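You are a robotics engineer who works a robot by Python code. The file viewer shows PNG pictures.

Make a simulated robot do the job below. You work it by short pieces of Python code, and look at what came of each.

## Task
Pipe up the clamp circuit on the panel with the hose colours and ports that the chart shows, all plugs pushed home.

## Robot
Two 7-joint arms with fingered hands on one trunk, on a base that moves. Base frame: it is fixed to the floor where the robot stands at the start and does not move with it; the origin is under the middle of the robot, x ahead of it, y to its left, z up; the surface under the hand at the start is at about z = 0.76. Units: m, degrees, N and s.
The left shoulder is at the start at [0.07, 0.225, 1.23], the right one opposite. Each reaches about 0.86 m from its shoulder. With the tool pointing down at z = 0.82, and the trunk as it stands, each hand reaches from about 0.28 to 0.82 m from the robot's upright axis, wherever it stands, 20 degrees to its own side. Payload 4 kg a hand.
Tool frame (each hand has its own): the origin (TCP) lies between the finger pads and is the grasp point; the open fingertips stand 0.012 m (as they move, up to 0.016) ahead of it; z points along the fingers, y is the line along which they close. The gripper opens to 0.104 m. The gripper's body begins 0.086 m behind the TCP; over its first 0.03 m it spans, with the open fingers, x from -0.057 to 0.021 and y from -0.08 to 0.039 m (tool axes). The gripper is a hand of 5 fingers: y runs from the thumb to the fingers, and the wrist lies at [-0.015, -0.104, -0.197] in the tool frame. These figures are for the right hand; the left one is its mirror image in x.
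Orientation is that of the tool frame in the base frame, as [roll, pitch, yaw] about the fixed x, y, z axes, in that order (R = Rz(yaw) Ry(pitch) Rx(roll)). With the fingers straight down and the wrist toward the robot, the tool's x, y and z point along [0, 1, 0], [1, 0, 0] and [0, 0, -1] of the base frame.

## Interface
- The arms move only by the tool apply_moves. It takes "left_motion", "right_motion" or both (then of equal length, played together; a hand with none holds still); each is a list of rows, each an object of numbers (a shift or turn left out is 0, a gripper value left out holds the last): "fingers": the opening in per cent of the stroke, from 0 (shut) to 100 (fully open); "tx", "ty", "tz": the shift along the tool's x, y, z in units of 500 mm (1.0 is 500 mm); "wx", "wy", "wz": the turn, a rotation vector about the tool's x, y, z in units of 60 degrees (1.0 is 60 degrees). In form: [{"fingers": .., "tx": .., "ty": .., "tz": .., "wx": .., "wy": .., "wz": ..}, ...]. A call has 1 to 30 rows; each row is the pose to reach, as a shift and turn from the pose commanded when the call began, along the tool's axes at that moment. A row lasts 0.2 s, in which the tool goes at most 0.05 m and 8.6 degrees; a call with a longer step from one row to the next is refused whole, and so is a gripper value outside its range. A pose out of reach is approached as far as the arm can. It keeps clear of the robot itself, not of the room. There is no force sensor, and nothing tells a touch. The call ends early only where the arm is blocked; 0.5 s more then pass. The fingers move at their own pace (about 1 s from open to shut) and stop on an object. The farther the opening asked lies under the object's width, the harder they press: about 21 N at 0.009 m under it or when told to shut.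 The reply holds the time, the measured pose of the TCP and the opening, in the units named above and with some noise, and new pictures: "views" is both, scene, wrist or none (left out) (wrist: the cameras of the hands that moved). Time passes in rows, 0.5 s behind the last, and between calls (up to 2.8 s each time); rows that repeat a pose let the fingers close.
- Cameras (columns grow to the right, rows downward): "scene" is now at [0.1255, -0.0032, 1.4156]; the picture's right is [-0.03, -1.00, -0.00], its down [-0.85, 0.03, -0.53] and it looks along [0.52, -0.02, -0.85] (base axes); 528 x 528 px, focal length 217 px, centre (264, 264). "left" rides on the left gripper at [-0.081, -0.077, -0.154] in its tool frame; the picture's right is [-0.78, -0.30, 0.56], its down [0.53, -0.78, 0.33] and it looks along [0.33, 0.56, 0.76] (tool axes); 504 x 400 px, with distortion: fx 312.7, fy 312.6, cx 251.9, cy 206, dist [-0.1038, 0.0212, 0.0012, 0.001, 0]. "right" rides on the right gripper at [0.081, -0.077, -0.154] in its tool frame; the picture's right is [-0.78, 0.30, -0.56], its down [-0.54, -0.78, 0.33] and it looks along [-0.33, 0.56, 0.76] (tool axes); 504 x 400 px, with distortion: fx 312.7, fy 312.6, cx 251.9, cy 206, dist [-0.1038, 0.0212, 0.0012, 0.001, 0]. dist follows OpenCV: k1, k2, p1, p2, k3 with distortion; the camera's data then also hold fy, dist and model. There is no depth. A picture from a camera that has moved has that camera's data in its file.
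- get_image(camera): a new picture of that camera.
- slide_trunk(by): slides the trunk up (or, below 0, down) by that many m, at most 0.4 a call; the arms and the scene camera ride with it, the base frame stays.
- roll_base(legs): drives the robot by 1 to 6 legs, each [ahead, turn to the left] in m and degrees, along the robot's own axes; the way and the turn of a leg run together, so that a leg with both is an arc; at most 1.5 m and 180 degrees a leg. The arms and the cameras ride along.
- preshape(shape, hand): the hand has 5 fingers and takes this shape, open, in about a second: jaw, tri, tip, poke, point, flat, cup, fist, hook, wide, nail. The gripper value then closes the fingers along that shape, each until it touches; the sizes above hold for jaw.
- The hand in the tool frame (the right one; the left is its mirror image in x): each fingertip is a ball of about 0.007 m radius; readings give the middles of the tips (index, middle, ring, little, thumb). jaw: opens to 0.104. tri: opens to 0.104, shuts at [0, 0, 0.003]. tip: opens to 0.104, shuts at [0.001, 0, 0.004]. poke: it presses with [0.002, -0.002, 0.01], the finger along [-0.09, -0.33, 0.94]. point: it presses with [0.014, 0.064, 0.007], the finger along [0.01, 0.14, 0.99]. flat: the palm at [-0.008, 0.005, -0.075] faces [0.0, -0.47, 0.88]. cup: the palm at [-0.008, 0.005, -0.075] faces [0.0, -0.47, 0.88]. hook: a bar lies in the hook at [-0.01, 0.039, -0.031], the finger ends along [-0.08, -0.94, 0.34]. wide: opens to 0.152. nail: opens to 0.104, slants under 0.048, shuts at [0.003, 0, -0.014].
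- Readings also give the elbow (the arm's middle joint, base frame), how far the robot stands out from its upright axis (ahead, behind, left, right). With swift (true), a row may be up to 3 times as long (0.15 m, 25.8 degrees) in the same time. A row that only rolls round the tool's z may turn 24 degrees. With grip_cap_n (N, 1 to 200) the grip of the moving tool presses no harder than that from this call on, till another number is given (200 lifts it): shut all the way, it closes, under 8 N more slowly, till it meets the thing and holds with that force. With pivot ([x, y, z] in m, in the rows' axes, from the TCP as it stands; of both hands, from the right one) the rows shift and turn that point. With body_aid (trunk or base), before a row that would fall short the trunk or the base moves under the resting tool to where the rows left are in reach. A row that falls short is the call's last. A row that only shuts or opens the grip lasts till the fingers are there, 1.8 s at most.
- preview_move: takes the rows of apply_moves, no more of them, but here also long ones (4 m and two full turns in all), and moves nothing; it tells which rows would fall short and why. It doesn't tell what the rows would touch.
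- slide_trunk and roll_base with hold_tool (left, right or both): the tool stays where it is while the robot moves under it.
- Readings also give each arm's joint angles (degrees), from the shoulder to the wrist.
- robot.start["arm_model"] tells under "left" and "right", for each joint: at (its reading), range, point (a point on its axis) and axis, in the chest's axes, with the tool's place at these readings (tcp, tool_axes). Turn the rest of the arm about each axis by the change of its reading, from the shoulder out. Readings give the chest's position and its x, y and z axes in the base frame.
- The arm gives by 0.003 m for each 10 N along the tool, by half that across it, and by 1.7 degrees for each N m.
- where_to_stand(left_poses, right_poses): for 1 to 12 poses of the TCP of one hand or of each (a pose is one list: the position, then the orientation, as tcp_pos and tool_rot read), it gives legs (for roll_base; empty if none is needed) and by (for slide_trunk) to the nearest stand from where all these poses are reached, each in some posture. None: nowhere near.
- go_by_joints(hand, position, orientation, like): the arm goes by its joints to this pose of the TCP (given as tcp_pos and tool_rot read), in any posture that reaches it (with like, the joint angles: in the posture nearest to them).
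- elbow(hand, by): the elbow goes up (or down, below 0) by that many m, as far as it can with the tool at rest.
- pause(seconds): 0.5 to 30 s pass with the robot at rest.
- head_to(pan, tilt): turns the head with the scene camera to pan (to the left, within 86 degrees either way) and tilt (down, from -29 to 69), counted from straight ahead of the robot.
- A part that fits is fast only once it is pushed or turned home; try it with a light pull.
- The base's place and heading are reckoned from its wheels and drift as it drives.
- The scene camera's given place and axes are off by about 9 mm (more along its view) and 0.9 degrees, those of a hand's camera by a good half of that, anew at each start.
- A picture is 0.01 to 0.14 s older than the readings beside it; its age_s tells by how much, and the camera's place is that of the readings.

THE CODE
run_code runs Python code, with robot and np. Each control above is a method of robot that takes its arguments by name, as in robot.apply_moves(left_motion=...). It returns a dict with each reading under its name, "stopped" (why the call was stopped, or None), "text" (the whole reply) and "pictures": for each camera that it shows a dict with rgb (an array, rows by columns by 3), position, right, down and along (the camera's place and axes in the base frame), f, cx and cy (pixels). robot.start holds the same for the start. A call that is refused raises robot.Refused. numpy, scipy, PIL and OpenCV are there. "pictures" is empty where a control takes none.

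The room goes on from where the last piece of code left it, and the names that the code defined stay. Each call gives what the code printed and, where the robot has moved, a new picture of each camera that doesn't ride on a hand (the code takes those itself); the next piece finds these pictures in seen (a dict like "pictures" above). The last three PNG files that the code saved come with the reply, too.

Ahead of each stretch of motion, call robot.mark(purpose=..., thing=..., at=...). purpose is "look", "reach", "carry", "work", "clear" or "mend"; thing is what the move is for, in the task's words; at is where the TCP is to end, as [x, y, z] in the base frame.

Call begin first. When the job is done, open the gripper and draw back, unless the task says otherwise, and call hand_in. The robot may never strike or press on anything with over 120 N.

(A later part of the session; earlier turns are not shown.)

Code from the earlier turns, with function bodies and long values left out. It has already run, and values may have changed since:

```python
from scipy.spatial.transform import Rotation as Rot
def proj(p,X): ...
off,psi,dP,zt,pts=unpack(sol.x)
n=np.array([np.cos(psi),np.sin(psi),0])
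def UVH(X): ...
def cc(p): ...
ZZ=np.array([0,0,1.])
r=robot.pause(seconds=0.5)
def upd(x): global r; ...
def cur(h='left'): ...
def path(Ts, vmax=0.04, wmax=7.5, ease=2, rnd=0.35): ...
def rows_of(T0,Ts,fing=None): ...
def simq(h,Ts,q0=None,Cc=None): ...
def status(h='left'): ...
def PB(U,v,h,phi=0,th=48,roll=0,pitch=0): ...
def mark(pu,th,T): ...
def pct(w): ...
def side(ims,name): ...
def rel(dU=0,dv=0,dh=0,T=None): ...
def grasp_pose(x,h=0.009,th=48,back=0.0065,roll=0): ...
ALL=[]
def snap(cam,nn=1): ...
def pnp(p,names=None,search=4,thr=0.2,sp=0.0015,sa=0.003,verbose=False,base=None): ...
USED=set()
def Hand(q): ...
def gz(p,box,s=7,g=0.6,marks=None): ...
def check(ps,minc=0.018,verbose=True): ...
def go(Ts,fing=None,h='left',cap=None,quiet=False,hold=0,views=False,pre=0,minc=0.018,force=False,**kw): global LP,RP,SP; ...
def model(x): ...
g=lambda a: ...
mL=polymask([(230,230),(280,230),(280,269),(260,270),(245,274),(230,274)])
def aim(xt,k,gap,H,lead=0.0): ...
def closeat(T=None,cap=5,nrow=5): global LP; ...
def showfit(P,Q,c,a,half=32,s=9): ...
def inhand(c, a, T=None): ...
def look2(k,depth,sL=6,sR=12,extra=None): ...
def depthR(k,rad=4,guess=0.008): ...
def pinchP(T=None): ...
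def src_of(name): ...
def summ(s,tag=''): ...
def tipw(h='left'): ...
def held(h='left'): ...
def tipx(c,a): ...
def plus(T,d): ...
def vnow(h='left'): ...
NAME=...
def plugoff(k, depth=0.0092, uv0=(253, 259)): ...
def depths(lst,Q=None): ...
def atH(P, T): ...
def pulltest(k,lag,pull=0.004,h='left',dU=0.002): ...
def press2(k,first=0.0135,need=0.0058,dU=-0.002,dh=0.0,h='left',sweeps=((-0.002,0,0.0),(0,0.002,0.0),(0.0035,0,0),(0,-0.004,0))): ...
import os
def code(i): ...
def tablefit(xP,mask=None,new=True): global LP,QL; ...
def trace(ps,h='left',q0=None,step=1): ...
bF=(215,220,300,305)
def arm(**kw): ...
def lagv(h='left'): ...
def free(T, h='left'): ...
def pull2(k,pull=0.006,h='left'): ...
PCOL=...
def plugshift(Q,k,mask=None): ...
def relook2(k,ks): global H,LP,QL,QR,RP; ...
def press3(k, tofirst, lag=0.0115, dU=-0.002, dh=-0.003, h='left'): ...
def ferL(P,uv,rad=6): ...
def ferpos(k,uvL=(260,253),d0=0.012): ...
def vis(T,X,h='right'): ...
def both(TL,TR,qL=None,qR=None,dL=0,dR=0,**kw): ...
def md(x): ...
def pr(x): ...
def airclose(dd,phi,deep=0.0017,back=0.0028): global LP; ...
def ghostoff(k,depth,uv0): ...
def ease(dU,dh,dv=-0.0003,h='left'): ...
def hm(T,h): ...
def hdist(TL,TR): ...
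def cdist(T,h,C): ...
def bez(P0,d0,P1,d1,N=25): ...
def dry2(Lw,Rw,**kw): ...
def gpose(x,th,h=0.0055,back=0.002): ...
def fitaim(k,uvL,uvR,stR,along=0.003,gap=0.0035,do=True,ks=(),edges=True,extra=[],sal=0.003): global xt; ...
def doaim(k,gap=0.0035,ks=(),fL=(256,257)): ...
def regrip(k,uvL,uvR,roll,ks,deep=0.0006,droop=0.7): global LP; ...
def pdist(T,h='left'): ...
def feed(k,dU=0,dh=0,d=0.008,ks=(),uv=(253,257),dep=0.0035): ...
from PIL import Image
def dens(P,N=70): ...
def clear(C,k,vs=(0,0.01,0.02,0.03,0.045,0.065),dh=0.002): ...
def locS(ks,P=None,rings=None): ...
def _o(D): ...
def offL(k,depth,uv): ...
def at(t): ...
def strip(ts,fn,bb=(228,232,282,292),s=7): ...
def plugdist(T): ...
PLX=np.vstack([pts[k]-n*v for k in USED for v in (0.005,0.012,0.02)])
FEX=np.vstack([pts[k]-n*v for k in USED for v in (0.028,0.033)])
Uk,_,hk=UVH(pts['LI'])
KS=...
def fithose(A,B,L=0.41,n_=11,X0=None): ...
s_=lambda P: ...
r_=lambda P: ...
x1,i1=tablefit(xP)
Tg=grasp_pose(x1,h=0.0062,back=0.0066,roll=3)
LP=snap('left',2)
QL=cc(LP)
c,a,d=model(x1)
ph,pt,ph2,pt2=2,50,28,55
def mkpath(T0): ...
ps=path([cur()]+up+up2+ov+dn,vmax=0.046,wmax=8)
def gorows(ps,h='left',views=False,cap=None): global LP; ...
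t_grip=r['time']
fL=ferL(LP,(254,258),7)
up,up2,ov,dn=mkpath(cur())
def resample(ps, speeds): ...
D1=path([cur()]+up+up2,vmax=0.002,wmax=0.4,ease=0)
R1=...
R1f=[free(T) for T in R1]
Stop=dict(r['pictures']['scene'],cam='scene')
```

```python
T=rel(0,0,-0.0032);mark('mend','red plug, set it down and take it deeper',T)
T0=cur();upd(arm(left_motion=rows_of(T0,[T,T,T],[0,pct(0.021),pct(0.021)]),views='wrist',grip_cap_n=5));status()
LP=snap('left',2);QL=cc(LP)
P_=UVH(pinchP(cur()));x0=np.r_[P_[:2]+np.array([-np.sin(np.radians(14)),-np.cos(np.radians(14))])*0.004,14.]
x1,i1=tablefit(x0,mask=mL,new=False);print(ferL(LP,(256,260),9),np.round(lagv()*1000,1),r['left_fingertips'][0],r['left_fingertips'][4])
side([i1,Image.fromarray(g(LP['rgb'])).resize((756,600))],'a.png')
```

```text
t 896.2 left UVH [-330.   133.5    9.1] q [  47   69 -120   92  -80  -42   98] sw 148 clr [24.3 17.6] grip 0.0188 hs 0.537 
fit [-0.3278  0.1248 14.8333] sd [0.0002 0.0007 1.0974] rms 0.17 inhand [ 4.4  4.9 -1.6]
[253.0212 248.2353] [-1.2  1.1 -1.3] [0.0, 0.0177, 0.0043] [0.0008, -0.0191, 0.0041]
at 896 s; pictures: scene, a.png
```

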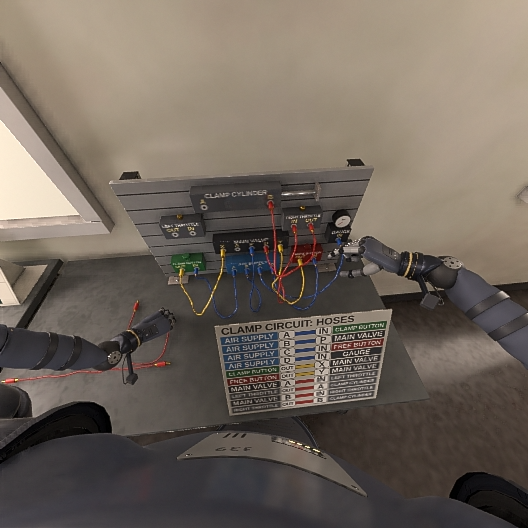

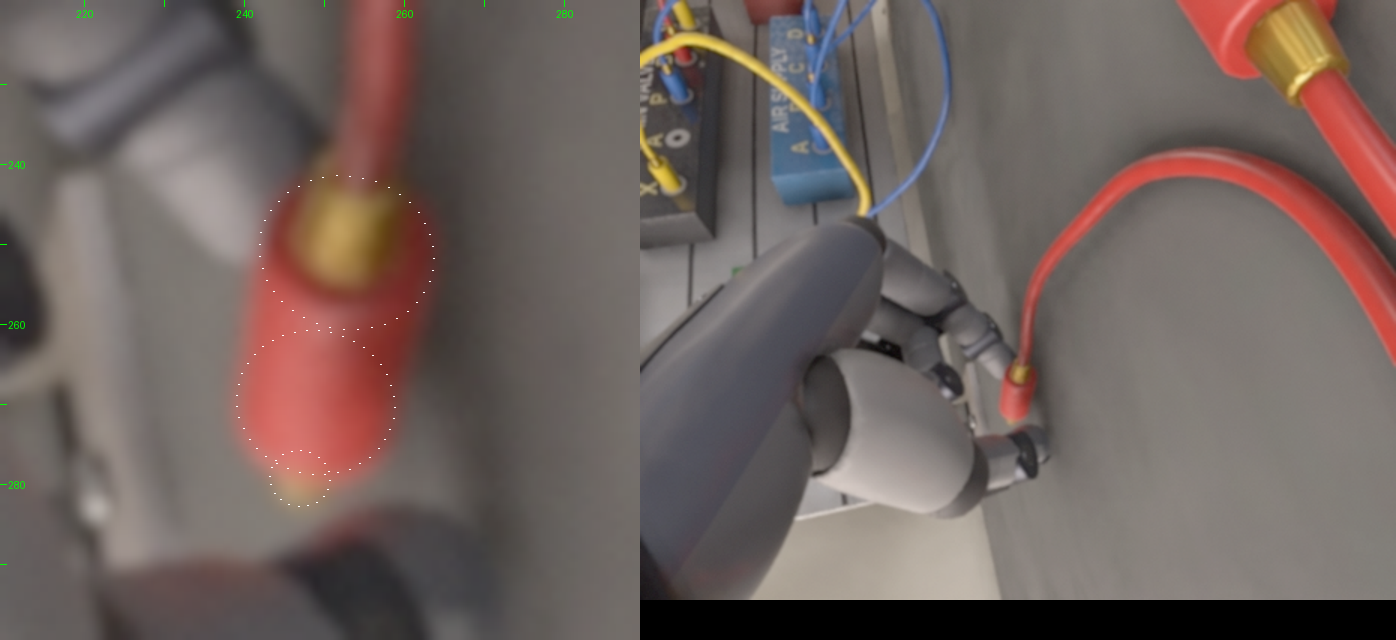

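```python
c,a,d=model(x1);rt=np.cross(a,ZZ)
T1=plus(rel(0,0,0.0),rt*0.0048-a*0.0003);T2=plus(T1,-ZZ*0.002+rt*0.0003)
T0=cur();upd(arm(left_motion=rows_of(T0,[T1,T2,T2,T2,T2,T2,T2],[pct(0.021),pct(0.021),0,0,0,0,0]),views='wrist',grip_cap_n=10));status();t_grip=r['time']
LP=dict(r['pictures']['left'],cam='left',t=r['time']);ALL.append(LP);print(tipw(),np.round(lagv()*1000,1),ferL(LP,(254,258),8),r['left_fingertips'][0],r['left_fingertips'][4])
Ls=[p for p in ALL if p.get('cam')=='left' and 't' in p];strip([783.6,799.7,851.7,round(LP['t'],1)],'a.png')
for roll in (-4,1):
    w2=[rel(0,0,0.03),PB(-0.32,0.12,0.14,11,48,1,0),PB(-0.26,0.085,0.255,5,48,roll,0),PB(-0.195,0.058,0.29,1,48,roll,-2),PB(Uk,0.05,hk+0.004,0,48,roll,-3)]
    s=trace(path([cur()]+w2,vmax=0.036,wmax=7),step=2)
```

```text
t 898.7 left UVH [-324.1  131.4    8.3] q [  46   68 -120   92  -80  -42   98] sw 147 clr [23.9 17.6] grip 0.0081 hs 0.538 
23.5 [-2.1  2.2 -2.5] [254.7385 258.2418] [-0.001, 0.0104, 0.0041] [0.0009, -0.0131, 0.0033]
0 [-324  131   19] True [  48   70 -120   94  -80  -41   97] [23.6 17.5] 146
2 [-323  127   74] True [  54   78 -119  104  -78  -33   91] [21.9 17.1] 138
4 [-316  118  139] True [  61   88 -115  114  -71  -21   81] [20.1 16. ] 127
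6 [-290  103  197] True [  67   91 -108  121  -28  -12   39] [18.3 14.3] 115
8 [-256   84  251] True [ 66  90 -95 126  30 -17 -15] [18.  12.2] 105
10 [-204   62  283] True [ 71  83 -90 125  49 -26 -29] [18.1  9.5] 97
12 [-174   50  291] True [ 73  77 -89 123  53 -30 -31] [16.9  8.1] 95
0 [-324  131   19] True [  48   70 -120   94  -80  -41   97] [23.6 17.5] 146
2 [-323  127   74] True [  54   78 -119  104  -78  -33   91] [21.9 17.1] 138
4 [-316  118  139] True [  61   88 -115  114  -72  -21   83] [20.1 16. ] 128
6 [-290  103  197] True [  66   92 -109  120  -45  -11   57] [18.6 14.3] 117
8 [-256   84  251] True [ 59  91 -90 124  20 -10  -4] [18.3 12.3] 107
10 [-204   62  283] True [ 63  84 -83 124  50 -20 -29] [18.2  9.6] 98
12 [-174   50  291] True [ 65  79 -82 122  55 -24 -32] [16.9  8.1] 94
at 899 s; pictures: scene, a.png
```

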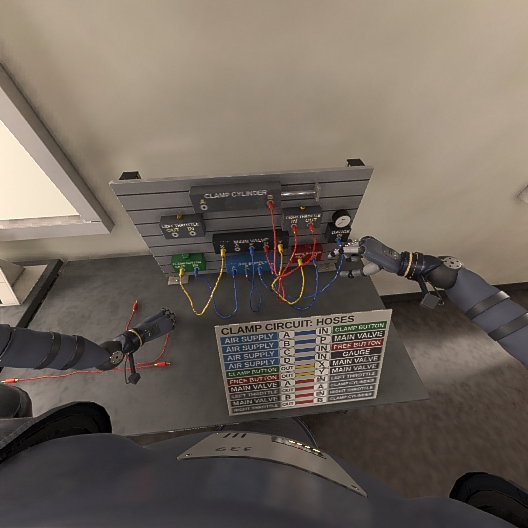

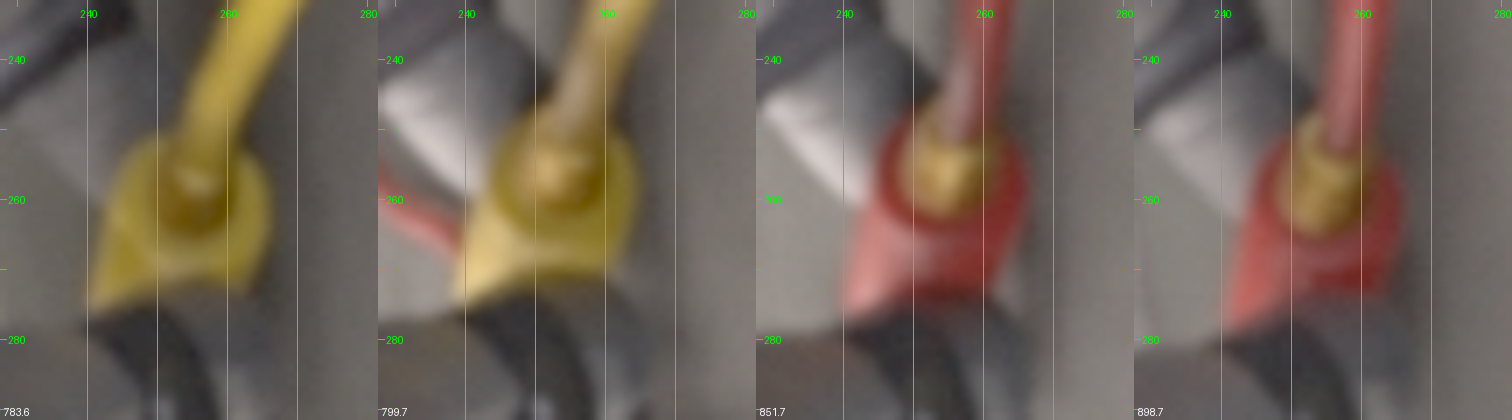

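```python
w2=[rel(0,0,0.03),PB(-0.318,0.118,0.14,12,48,-3,0),PB(-0.26,0.085,0.255,7,48,-6,0),PB(-0.197,0.058,0.29,1,48,-3,-2),PB(Uk,0.05,hk+0.003,0,48,-2,-4)]
mark('carry','red hose plug to LEFT THROTTLE IN',w2[-1])
go([free(T) for T in w2],views=True,vmax=0.036,wmax=7);print(tipw(),r['time']-t_grip,ferL(LP,(256,258),9))
relook2('LI',KS)
side(look2('LI',-0.013),'a.png')
Ls=[p for p in ALL if p.get('cam')=='left' and 't' in p];strip([898.7,round(LP['t'],1),787.2,829.4],'b.png')
```

```text
t 901.8 left UVH [-171.    47.9  290.2] q [  84   77 -102  122   54  -26  -28] sw 98 clr [16.8  7.7] grip 0.0095 hs 0.538 
   err [ 1.2  0.1 -2.1] tips [ -1.   10.4   4.1   1.  -14.3   2.5]
24.7 3.099999999999909 [257.6617 259.1114]
hand [-171.1   47.3  290.7] pinch [-173.1   45.   288.5] ['LO', 'MA'] tipw 24.7 lag [-3.   0.8 -0.9]
at 902 s; pictures: scene, a.png, b.png
```

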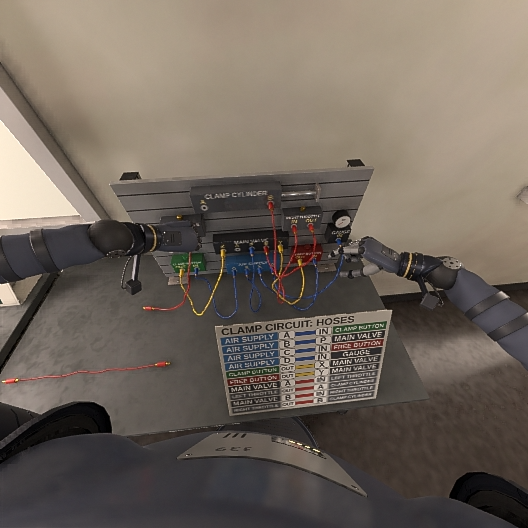

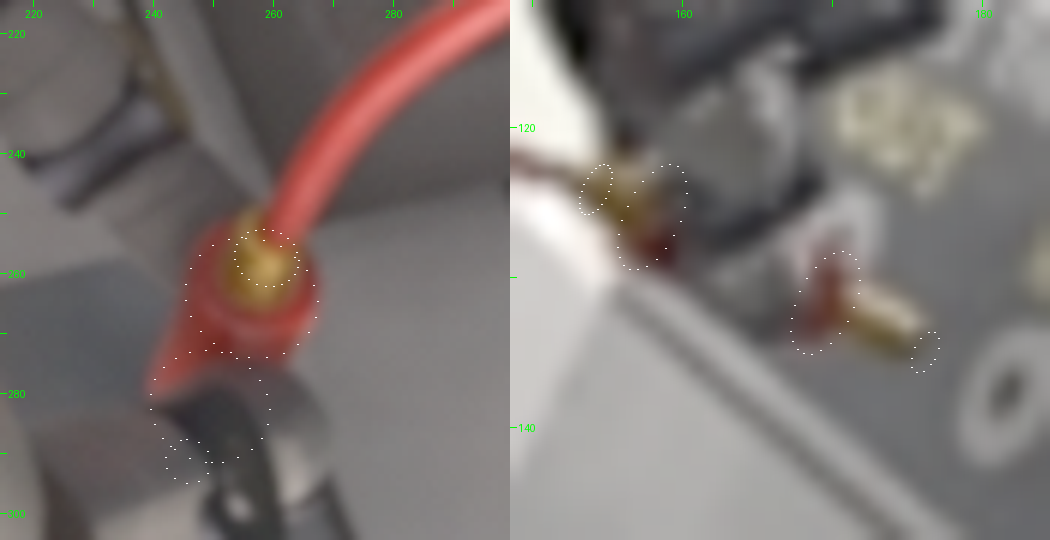

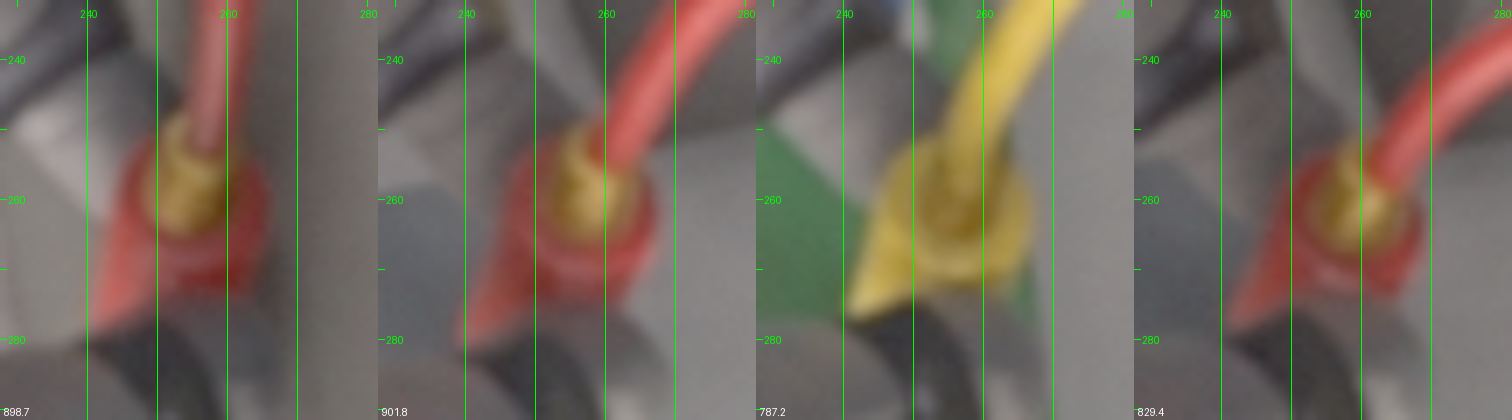

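```python
LP=snap('left',4);RP=snap('right',6);QR=pnp(RP,names=['CA','MA','LI']);QL=pnp(LP,names=['LO','MA'],verbose=True);H=Hand(QL)
fitaim('LI',(257.7,259.1),(155.6,124.8),(173.3,132.8),along=0.004,do=False,ks=KS)
```

```text
pnp left ['LO', 'MA'] shift mm [ 0.6 -1.3  1.3] deg [0.05 0.04 0.01] rms 0.01
points [-173.3   13.9  288.4] [-0.7  1.9] [-0.2 -0.3 -0.1 -0.1  0.2  0.1 -0.7 -0.5 -0.   0.2  0.5]
edges  [-174.4   13.6  287.7] [0.7 1.7] [ 0.9 -0.2 -0.1  0.5 -0.5  0.7 -1.1 -0.8  0.1 -0.4  0.5]
inhand [ 4.2 -0.7 -1.2] port [-174.3    0.   286.8]
at 902 s; pictures: b.png
```

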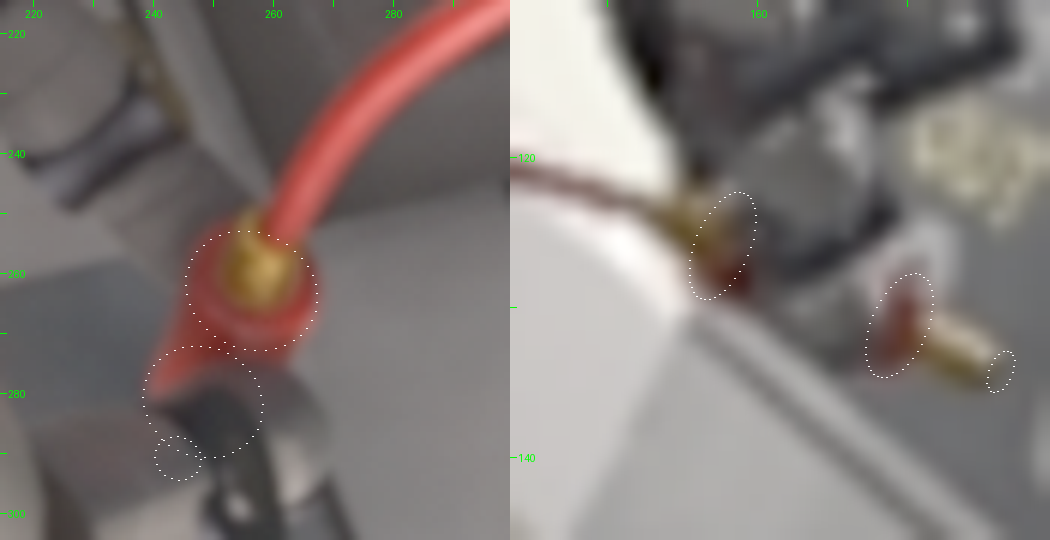

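```python
xt=np.array([-0.1734,0.0138,0.2879,0.2,1.7])
go([aim(xt,'LI',0.0025,H)],views=True,vmax=0.008,wmax=3,minc=0.012)
relook2('LI',KS);side(look2('LI',-0.0025),'a.png');print(r['time']-t_grip)
ghostoff('LI',-0.0025,(258,259));print(proj(QR,pts['LI']-n*0.046),proj(QR,pts['LI']-n*0.009),proj(QL,pts['LO']),QL['f_'])
```

```text
t 903.7 left UVH [-174.1   36.1  290.2] q [  86   76 -102  119   62  -26  -34] sw 98 clr [17.7  6.3] grip 0.0095 hs 0.538 
   err [-2.  -0.5  0.1] tips [ -1.   10.4   4.1   1.  -14.3   2.5]
hand [-172.8   35.8  291.2] pinch [-174.9   33.6  288.9] ['LO', 'MA'] tipw 24.7 lag [-1.   1.3 -1. ]
5.0
ferrule off dU -1.5 dh 0.8 at depth -2.5 [257.9 259.4]
[160.9964 127.5139] [177.9127 135.8773] [272.6146 368.0998] {'LO': (array([272.6123, 368.106 ]), np.float64(0.022357923862590678)), 'MA': (array([281.0947, 152.9344]), np.float64(0.04102012776934395))}
at 904 s; pictures: scene, a.png
```

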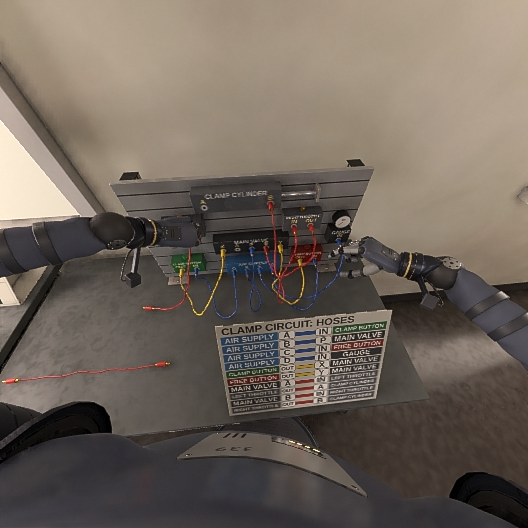

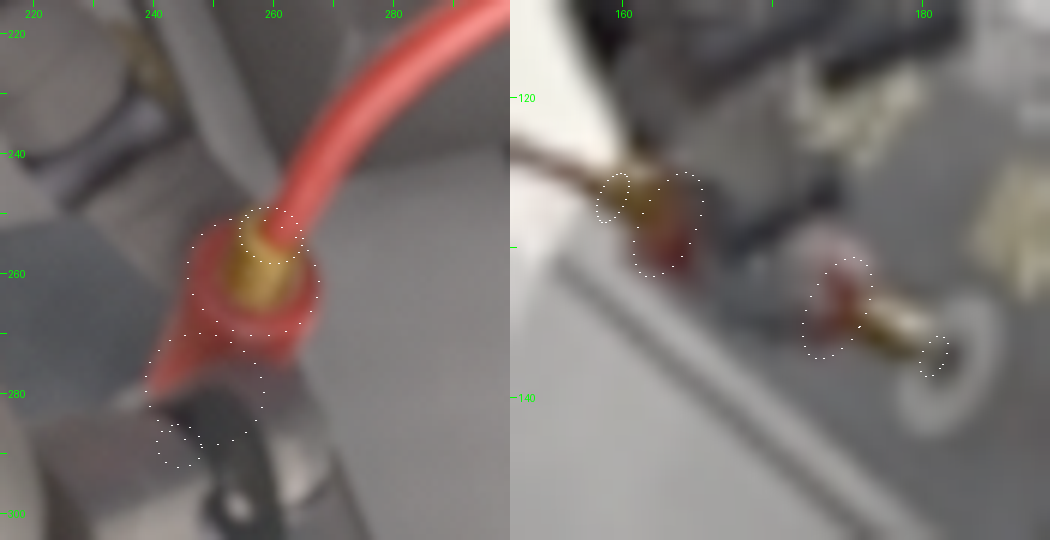

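```python
mark('work','push the plug into '+NAME['LI'],rel(0,-0.017,0))
v0=vnow('left');go([rel(0.0001,-0.0075,-0.0005)],views=True,vmax=0.005,ease=1,minc=0.012);fL=ferL(LP,(259,258),8);adv=v0-vnow('left');print(fL,tipw(),adv)
if tipw()>20.5 and fL[0]<263 and fL[1]>254 and adv>0.0045:
    press3('LI',0.0093+0.0025-adv,lag=0.0115,dU=-0.003,dh=-0.001)
relook2('LI',KS);ghostoff('LI',0.0128,(259,257));print(pdist(cur()));side(look2('LI',0.0128),'a.png')
```

```text
t 905.0 left UVH [-173.2   29.4  289.4] q [  86   74 -102  117   63  -26  -36] sw 98 clr [17.8  5.5] grip 0.0097 hs 0.538 
   err [ 0.8  0.8 -0.3] tips [ -1.8   9.    3.8   1.  -12.7   1.2]
[259.3265 258.8681] 21.7 0.00665102598368239
adv 13.2 lag [-4.1 -5.  -3.2] at [-173.8   16.2  290.8] tips [ -2.9   8.9   4.1   0.7 -11.8   1.8]
hand [-173.3   16.5  291.3] pinch [-174.9   15.3  288.4] ['LO', 'MA'] tipw 20.7 lag [-4.1 -5.  -3.2]
ferrule off dU -3.0 dh 0.3 at depth 12.8 [261.2 257. ]
('C', 5)
at 907 s; pictures: scene, a.png
```

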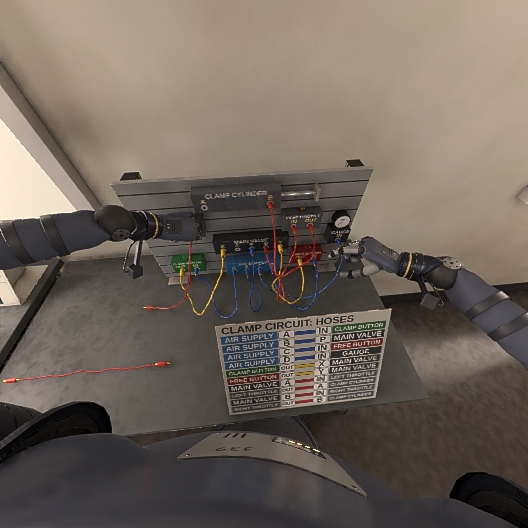

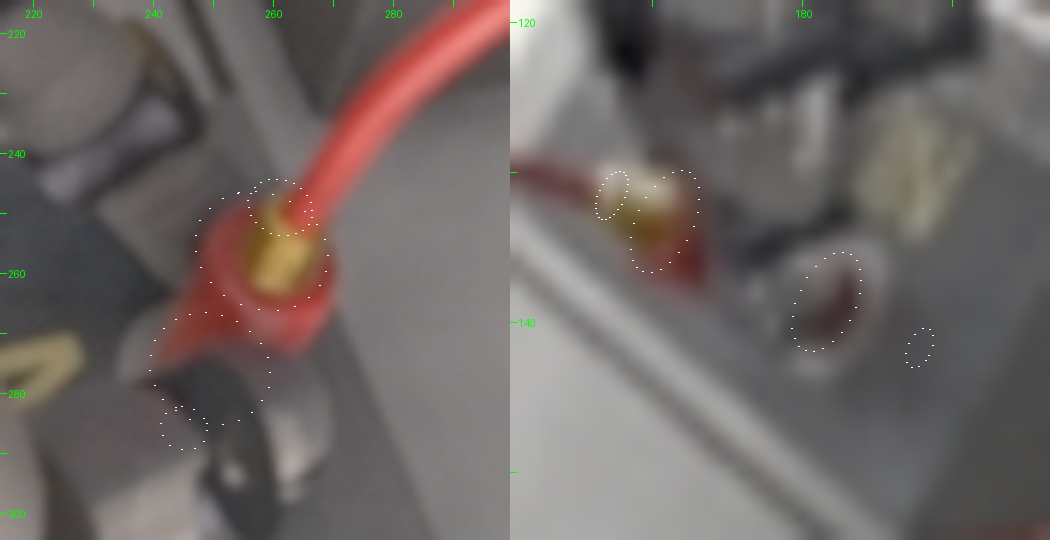

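```python
pull2('LI',0.006);relook2('LI',KS);print(depthR('LI',rad=3,guess=0.013));side(look2('LI',0.0128),'a.png')
SP=snap('scene',8);QS=cc(SP)
side([gz(SP,(135,225,235,325),s=9),gz(RP,(20,110,180,250),s=6)],'b.png');gz(SP,(138,295,178,320),s=22).save('c.png');os.remove('t.png')
```

```text
came back 3.6 lag [-1.9  2.4 -1.4] tips [ -1.1   9.7   4.5   1.9 -13.5   2.9]
hand [-172.3   19.1  291.7] pinch [-174.3   16.3  289.3] ['LO', 'MA'] tipw 23.2 lag [-1.9  2.4 -1.4]
(array([169. , 131.5]), (np.float64(15.4), np.float64(0.17)))
at 908 s; pictures: scene, a.png, b.png, c.png
```

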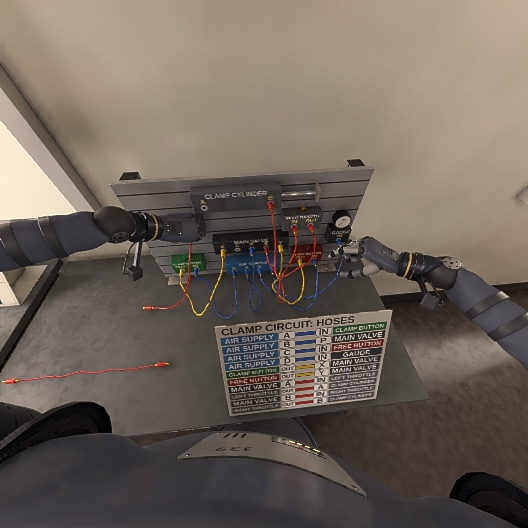

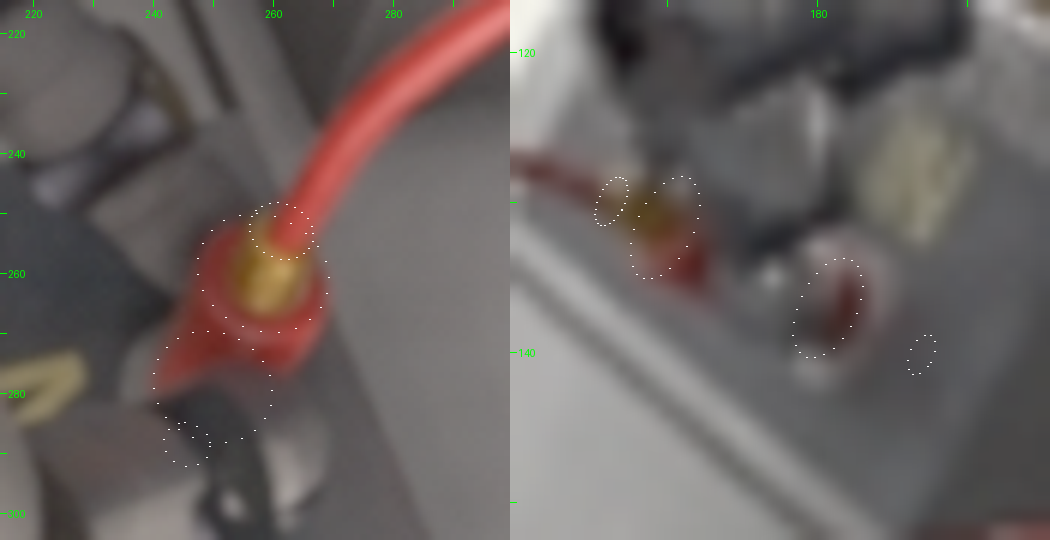

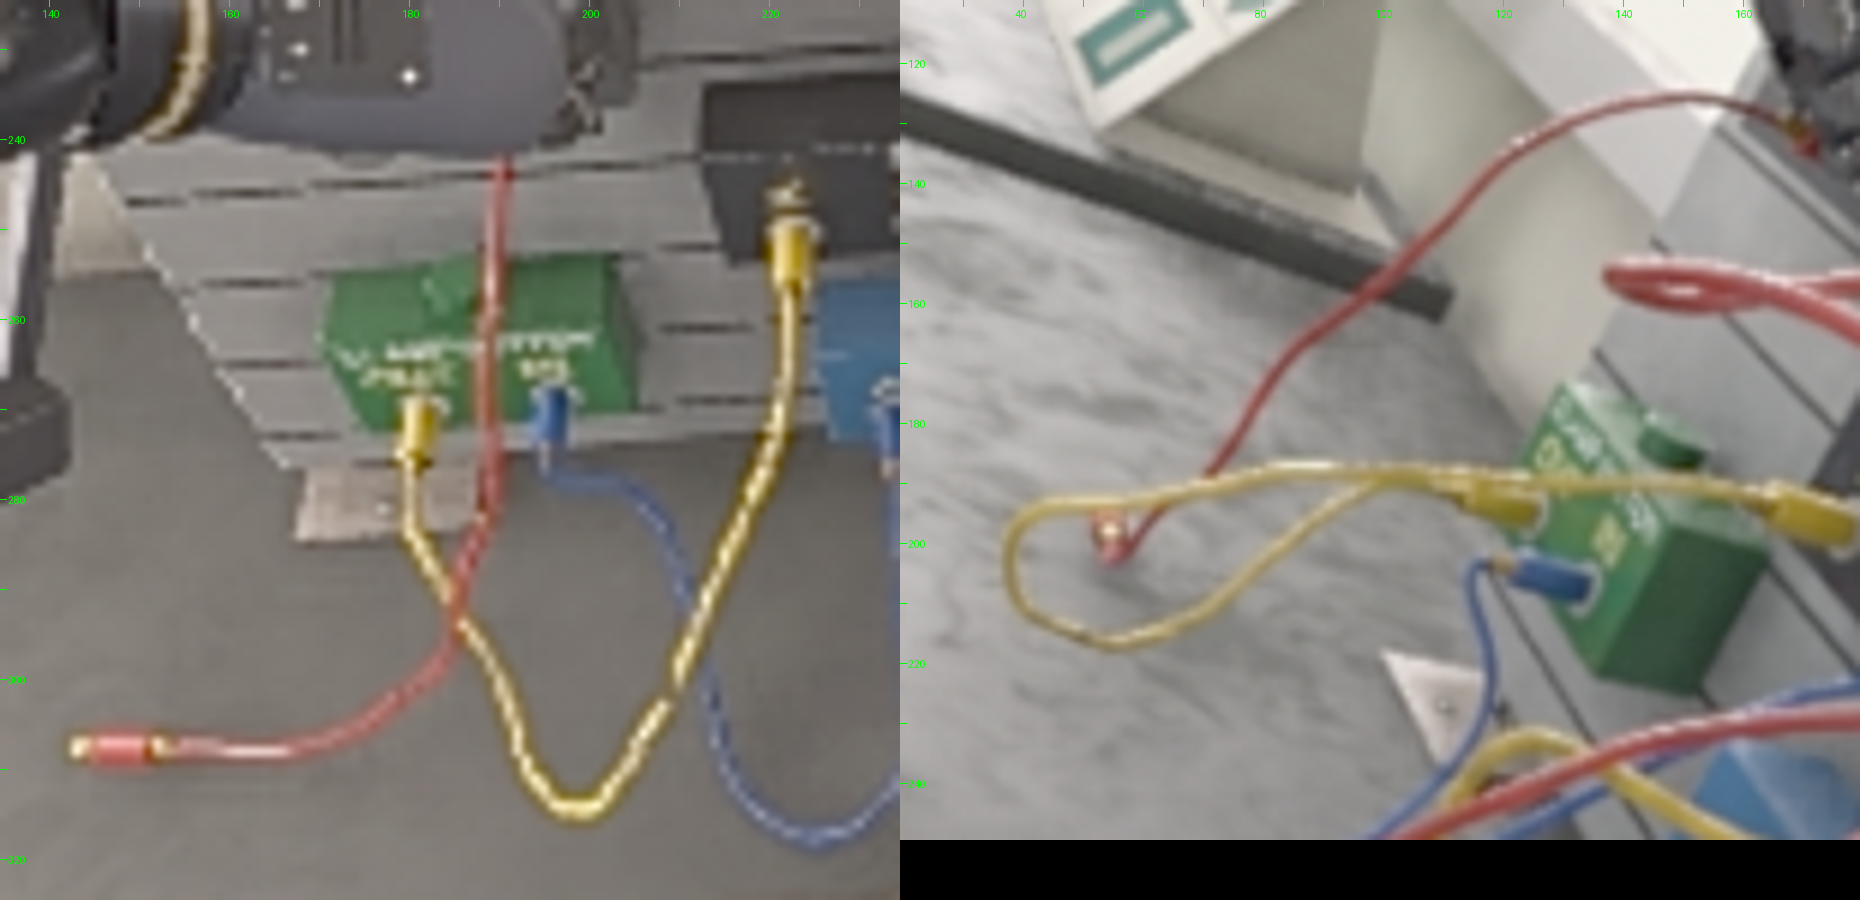

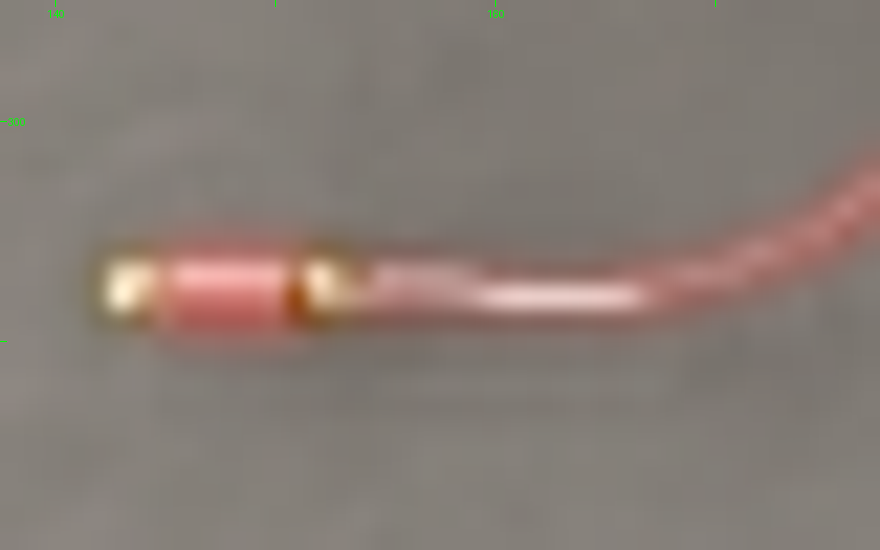

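```python
print(status())
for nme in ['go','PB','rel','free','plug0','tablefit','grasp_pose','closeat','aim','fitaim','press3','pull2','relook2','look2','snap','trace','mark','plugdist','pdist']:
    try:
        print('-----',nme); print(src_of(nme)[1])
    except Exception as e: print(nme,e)
```

```text
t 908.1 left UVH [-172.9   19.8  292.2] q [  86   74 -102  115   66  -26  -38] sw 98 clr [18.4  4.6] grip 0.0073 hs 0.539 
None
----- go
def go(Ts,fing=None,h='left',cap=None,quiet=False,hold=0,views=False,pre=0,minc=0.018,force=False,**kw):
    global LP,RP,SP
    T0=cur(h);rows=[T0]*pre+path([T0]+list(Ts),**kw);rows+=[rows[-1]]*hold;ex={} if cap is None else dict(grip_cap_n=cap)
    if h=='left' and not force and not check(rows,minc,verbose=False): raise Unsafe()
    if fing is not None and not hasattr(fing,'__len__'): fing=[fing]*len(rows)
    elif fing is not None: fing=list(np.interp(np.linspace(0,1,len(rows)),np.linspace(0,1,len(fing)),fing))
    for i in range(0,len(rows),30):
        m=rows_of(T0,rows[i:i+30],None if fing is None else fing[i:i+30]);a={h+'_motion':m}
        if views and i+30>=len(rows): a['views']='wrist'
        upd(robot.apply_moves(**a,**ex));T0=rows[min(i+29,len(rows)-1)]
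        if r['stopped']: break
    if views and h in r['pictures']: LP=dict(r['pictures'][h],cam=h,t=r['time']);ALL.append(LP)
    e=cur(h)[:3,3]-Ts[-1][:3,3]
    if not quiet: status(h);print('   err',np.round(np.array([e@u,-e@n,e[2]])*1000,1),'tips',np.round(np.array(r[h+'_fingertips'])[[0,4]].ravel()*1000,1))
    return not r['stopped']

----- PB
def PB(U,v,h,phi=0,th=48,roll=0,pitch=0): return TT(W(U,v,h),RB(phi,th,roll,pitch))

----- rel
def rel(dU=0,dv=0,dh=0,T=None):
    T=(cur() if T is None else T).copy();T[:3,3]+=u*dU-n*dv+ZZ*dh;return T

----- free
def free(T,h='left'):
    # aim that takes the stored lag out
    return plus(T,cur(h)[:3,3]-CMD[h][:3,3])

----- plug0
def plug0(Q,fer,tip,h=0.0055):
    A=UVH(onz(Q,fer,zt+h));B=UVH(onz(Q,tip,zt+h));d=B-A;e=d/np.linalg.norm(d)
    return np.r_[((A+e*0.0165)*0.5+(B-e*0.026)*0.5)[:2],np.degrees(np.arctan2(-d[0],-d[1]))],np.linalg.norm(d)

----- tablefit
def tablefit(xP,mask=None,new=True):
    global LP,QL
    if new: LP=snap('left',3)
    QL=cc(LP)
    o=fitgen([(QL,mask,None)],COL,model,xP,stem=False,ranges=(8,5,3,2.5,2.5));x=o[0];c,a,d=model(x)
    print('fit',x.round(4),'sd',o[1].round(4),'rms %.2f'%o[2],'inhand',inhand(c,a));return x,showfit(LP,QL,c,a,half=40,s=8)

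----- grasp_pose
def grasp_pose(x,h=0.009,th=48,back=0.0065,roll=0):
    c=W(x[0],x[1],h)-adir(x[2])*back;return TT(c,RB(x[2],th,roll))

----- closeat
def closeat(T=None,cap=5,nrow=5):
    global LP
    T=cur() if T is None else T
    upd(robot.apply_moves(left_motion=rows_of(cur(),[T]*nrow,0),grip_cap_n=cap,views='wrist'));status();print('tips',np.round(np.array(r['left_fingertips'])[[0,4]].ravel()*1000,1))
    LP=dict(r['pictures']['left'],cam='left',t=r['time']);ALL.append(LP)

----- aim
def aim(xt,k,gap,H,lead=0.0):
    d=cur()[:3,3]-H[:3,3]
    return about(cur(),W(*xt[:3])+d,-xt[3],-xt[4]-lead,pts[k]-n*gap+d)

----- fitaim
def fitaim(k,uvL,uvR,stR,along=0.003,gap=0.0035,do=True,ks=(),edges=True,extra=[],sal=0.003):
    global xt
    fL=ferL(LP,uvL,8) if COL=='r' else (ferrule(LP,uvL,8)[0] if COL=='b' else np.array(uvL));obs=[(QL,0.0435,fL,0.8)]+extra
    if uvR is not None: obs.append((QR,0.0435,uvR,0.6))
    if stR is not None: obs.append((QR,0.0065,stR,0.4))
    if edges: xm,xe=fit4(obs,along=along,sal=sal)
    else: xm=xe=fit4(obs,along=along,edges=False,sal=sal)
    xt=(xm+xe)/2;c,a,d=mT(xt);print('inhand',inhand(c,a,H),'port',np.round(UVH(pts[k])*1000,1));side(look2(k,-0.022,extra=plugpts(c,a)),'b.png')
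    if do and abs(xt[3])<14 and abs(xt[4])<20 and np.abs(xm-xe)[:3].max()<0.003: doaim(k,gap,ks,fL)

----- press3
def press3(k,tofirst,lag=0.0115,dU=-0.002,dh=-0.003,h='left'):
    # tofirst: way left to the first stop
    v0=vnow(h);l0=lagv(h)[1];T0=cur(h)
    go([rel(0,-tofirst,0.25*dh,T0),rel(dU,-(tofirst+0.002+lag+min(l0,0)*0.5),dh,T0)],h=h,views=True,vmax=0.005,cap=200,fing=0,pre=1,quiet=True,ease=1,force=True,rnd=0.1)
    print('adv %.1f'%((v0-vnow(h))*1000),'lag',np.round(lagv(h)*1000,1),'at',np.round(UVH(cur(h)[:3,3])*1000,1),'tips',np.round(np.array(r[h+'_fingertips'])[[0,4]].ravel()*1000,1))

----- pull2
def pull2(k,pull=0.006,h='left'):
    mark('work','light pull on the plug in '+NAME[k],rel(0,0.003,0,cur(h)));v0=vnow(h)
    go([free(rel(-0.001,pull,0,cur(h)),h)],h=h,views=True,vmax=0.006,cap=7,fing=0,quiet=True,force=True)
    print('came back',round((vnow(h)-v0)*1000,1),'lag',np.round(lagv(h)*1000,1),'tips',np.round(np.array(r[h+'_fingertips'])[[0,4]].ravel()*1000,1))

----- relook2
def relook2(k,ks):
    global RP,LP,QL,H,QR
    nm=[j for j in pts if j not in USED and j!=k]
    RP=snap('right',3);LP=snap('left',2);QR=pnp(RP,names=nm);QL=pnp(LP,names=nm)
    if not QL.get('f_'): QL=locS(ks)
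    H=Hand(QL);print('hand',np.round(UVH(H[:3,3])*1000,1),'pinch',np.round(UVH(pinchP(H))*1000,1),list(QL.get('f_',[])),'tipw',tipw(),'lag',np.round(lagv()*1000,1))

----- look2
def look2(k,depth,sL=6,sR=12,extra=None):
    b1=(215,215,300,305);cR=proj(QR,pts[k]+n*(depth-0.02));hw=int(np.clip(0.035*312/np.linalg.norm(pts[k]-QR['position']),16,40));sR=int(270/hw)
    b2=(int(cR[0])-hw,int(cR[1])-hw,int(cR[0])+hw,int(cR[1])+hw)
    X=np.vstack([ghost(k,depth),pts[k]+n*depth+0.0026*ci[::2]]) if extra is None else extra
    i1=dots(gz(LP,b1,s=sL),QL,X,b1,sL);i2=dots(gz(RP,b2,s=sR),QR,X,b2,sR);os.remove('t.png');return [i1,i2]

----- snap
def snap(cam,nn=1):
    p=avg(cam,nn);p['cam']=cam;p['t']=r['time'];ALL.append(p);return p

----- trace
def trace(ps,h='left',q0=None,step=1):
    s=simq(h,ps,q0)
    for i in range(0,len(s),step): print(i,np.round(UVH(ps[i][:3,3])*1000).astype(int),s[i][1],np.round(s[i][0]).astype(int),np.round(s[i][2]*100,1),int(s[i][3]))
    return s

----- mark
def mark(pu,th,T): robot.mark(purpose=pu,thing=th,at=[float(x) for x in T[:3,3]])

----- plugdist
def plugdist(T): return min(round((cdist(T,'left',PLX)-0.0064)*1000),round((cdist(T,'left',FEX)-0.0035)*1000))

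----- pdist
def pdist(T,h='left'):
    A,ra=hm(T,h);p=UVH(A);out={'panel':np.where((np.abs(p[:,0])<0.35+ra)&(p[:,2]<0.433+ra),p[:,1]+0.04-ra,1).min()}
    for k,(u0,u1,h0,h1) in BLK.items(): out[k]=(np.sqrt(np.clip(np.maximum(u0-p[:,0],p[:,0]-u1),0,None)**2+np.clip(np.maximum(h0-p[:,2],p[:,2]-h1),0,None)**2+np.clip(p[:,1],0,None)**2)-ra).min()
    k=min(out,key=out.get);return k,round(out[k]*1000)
at 908 s; pictures: none, as the robot has not moved
```

```python
USED.add('LI');PCOL['LI']='r'
import inspect
for i in range(1,400):
    pass
SP=snap('scene',3);RP=snap('right',2);LP=snap('left',2)
from PIL import Image
Image.fromarray(SP['rgb'].astype(np.uint8)).resize((1056,1056),Image.LANCZOS).save('a.png')
Image.fromarray(RP['rgb'].astype(np.uint8)).resize((1260,1000),Image.LANCZOS).save('b.png')
Image.fromarray(LP['rgb'].astype(np.uint8)).resize((1260,1000),Image.LANCZOS).save('c.png')
print(PLX.shape,FEX.shape,USED)
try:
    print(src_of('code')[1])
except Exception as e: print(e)
```

```text
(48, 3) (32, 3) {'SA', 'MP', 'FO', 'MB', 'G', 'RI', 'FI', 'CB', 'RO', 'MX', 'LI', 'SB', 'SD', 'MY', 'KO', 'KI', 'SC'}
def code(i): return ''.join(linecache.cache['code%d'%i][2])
at 908 s; pictures: a.png, b.png, c.png
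```

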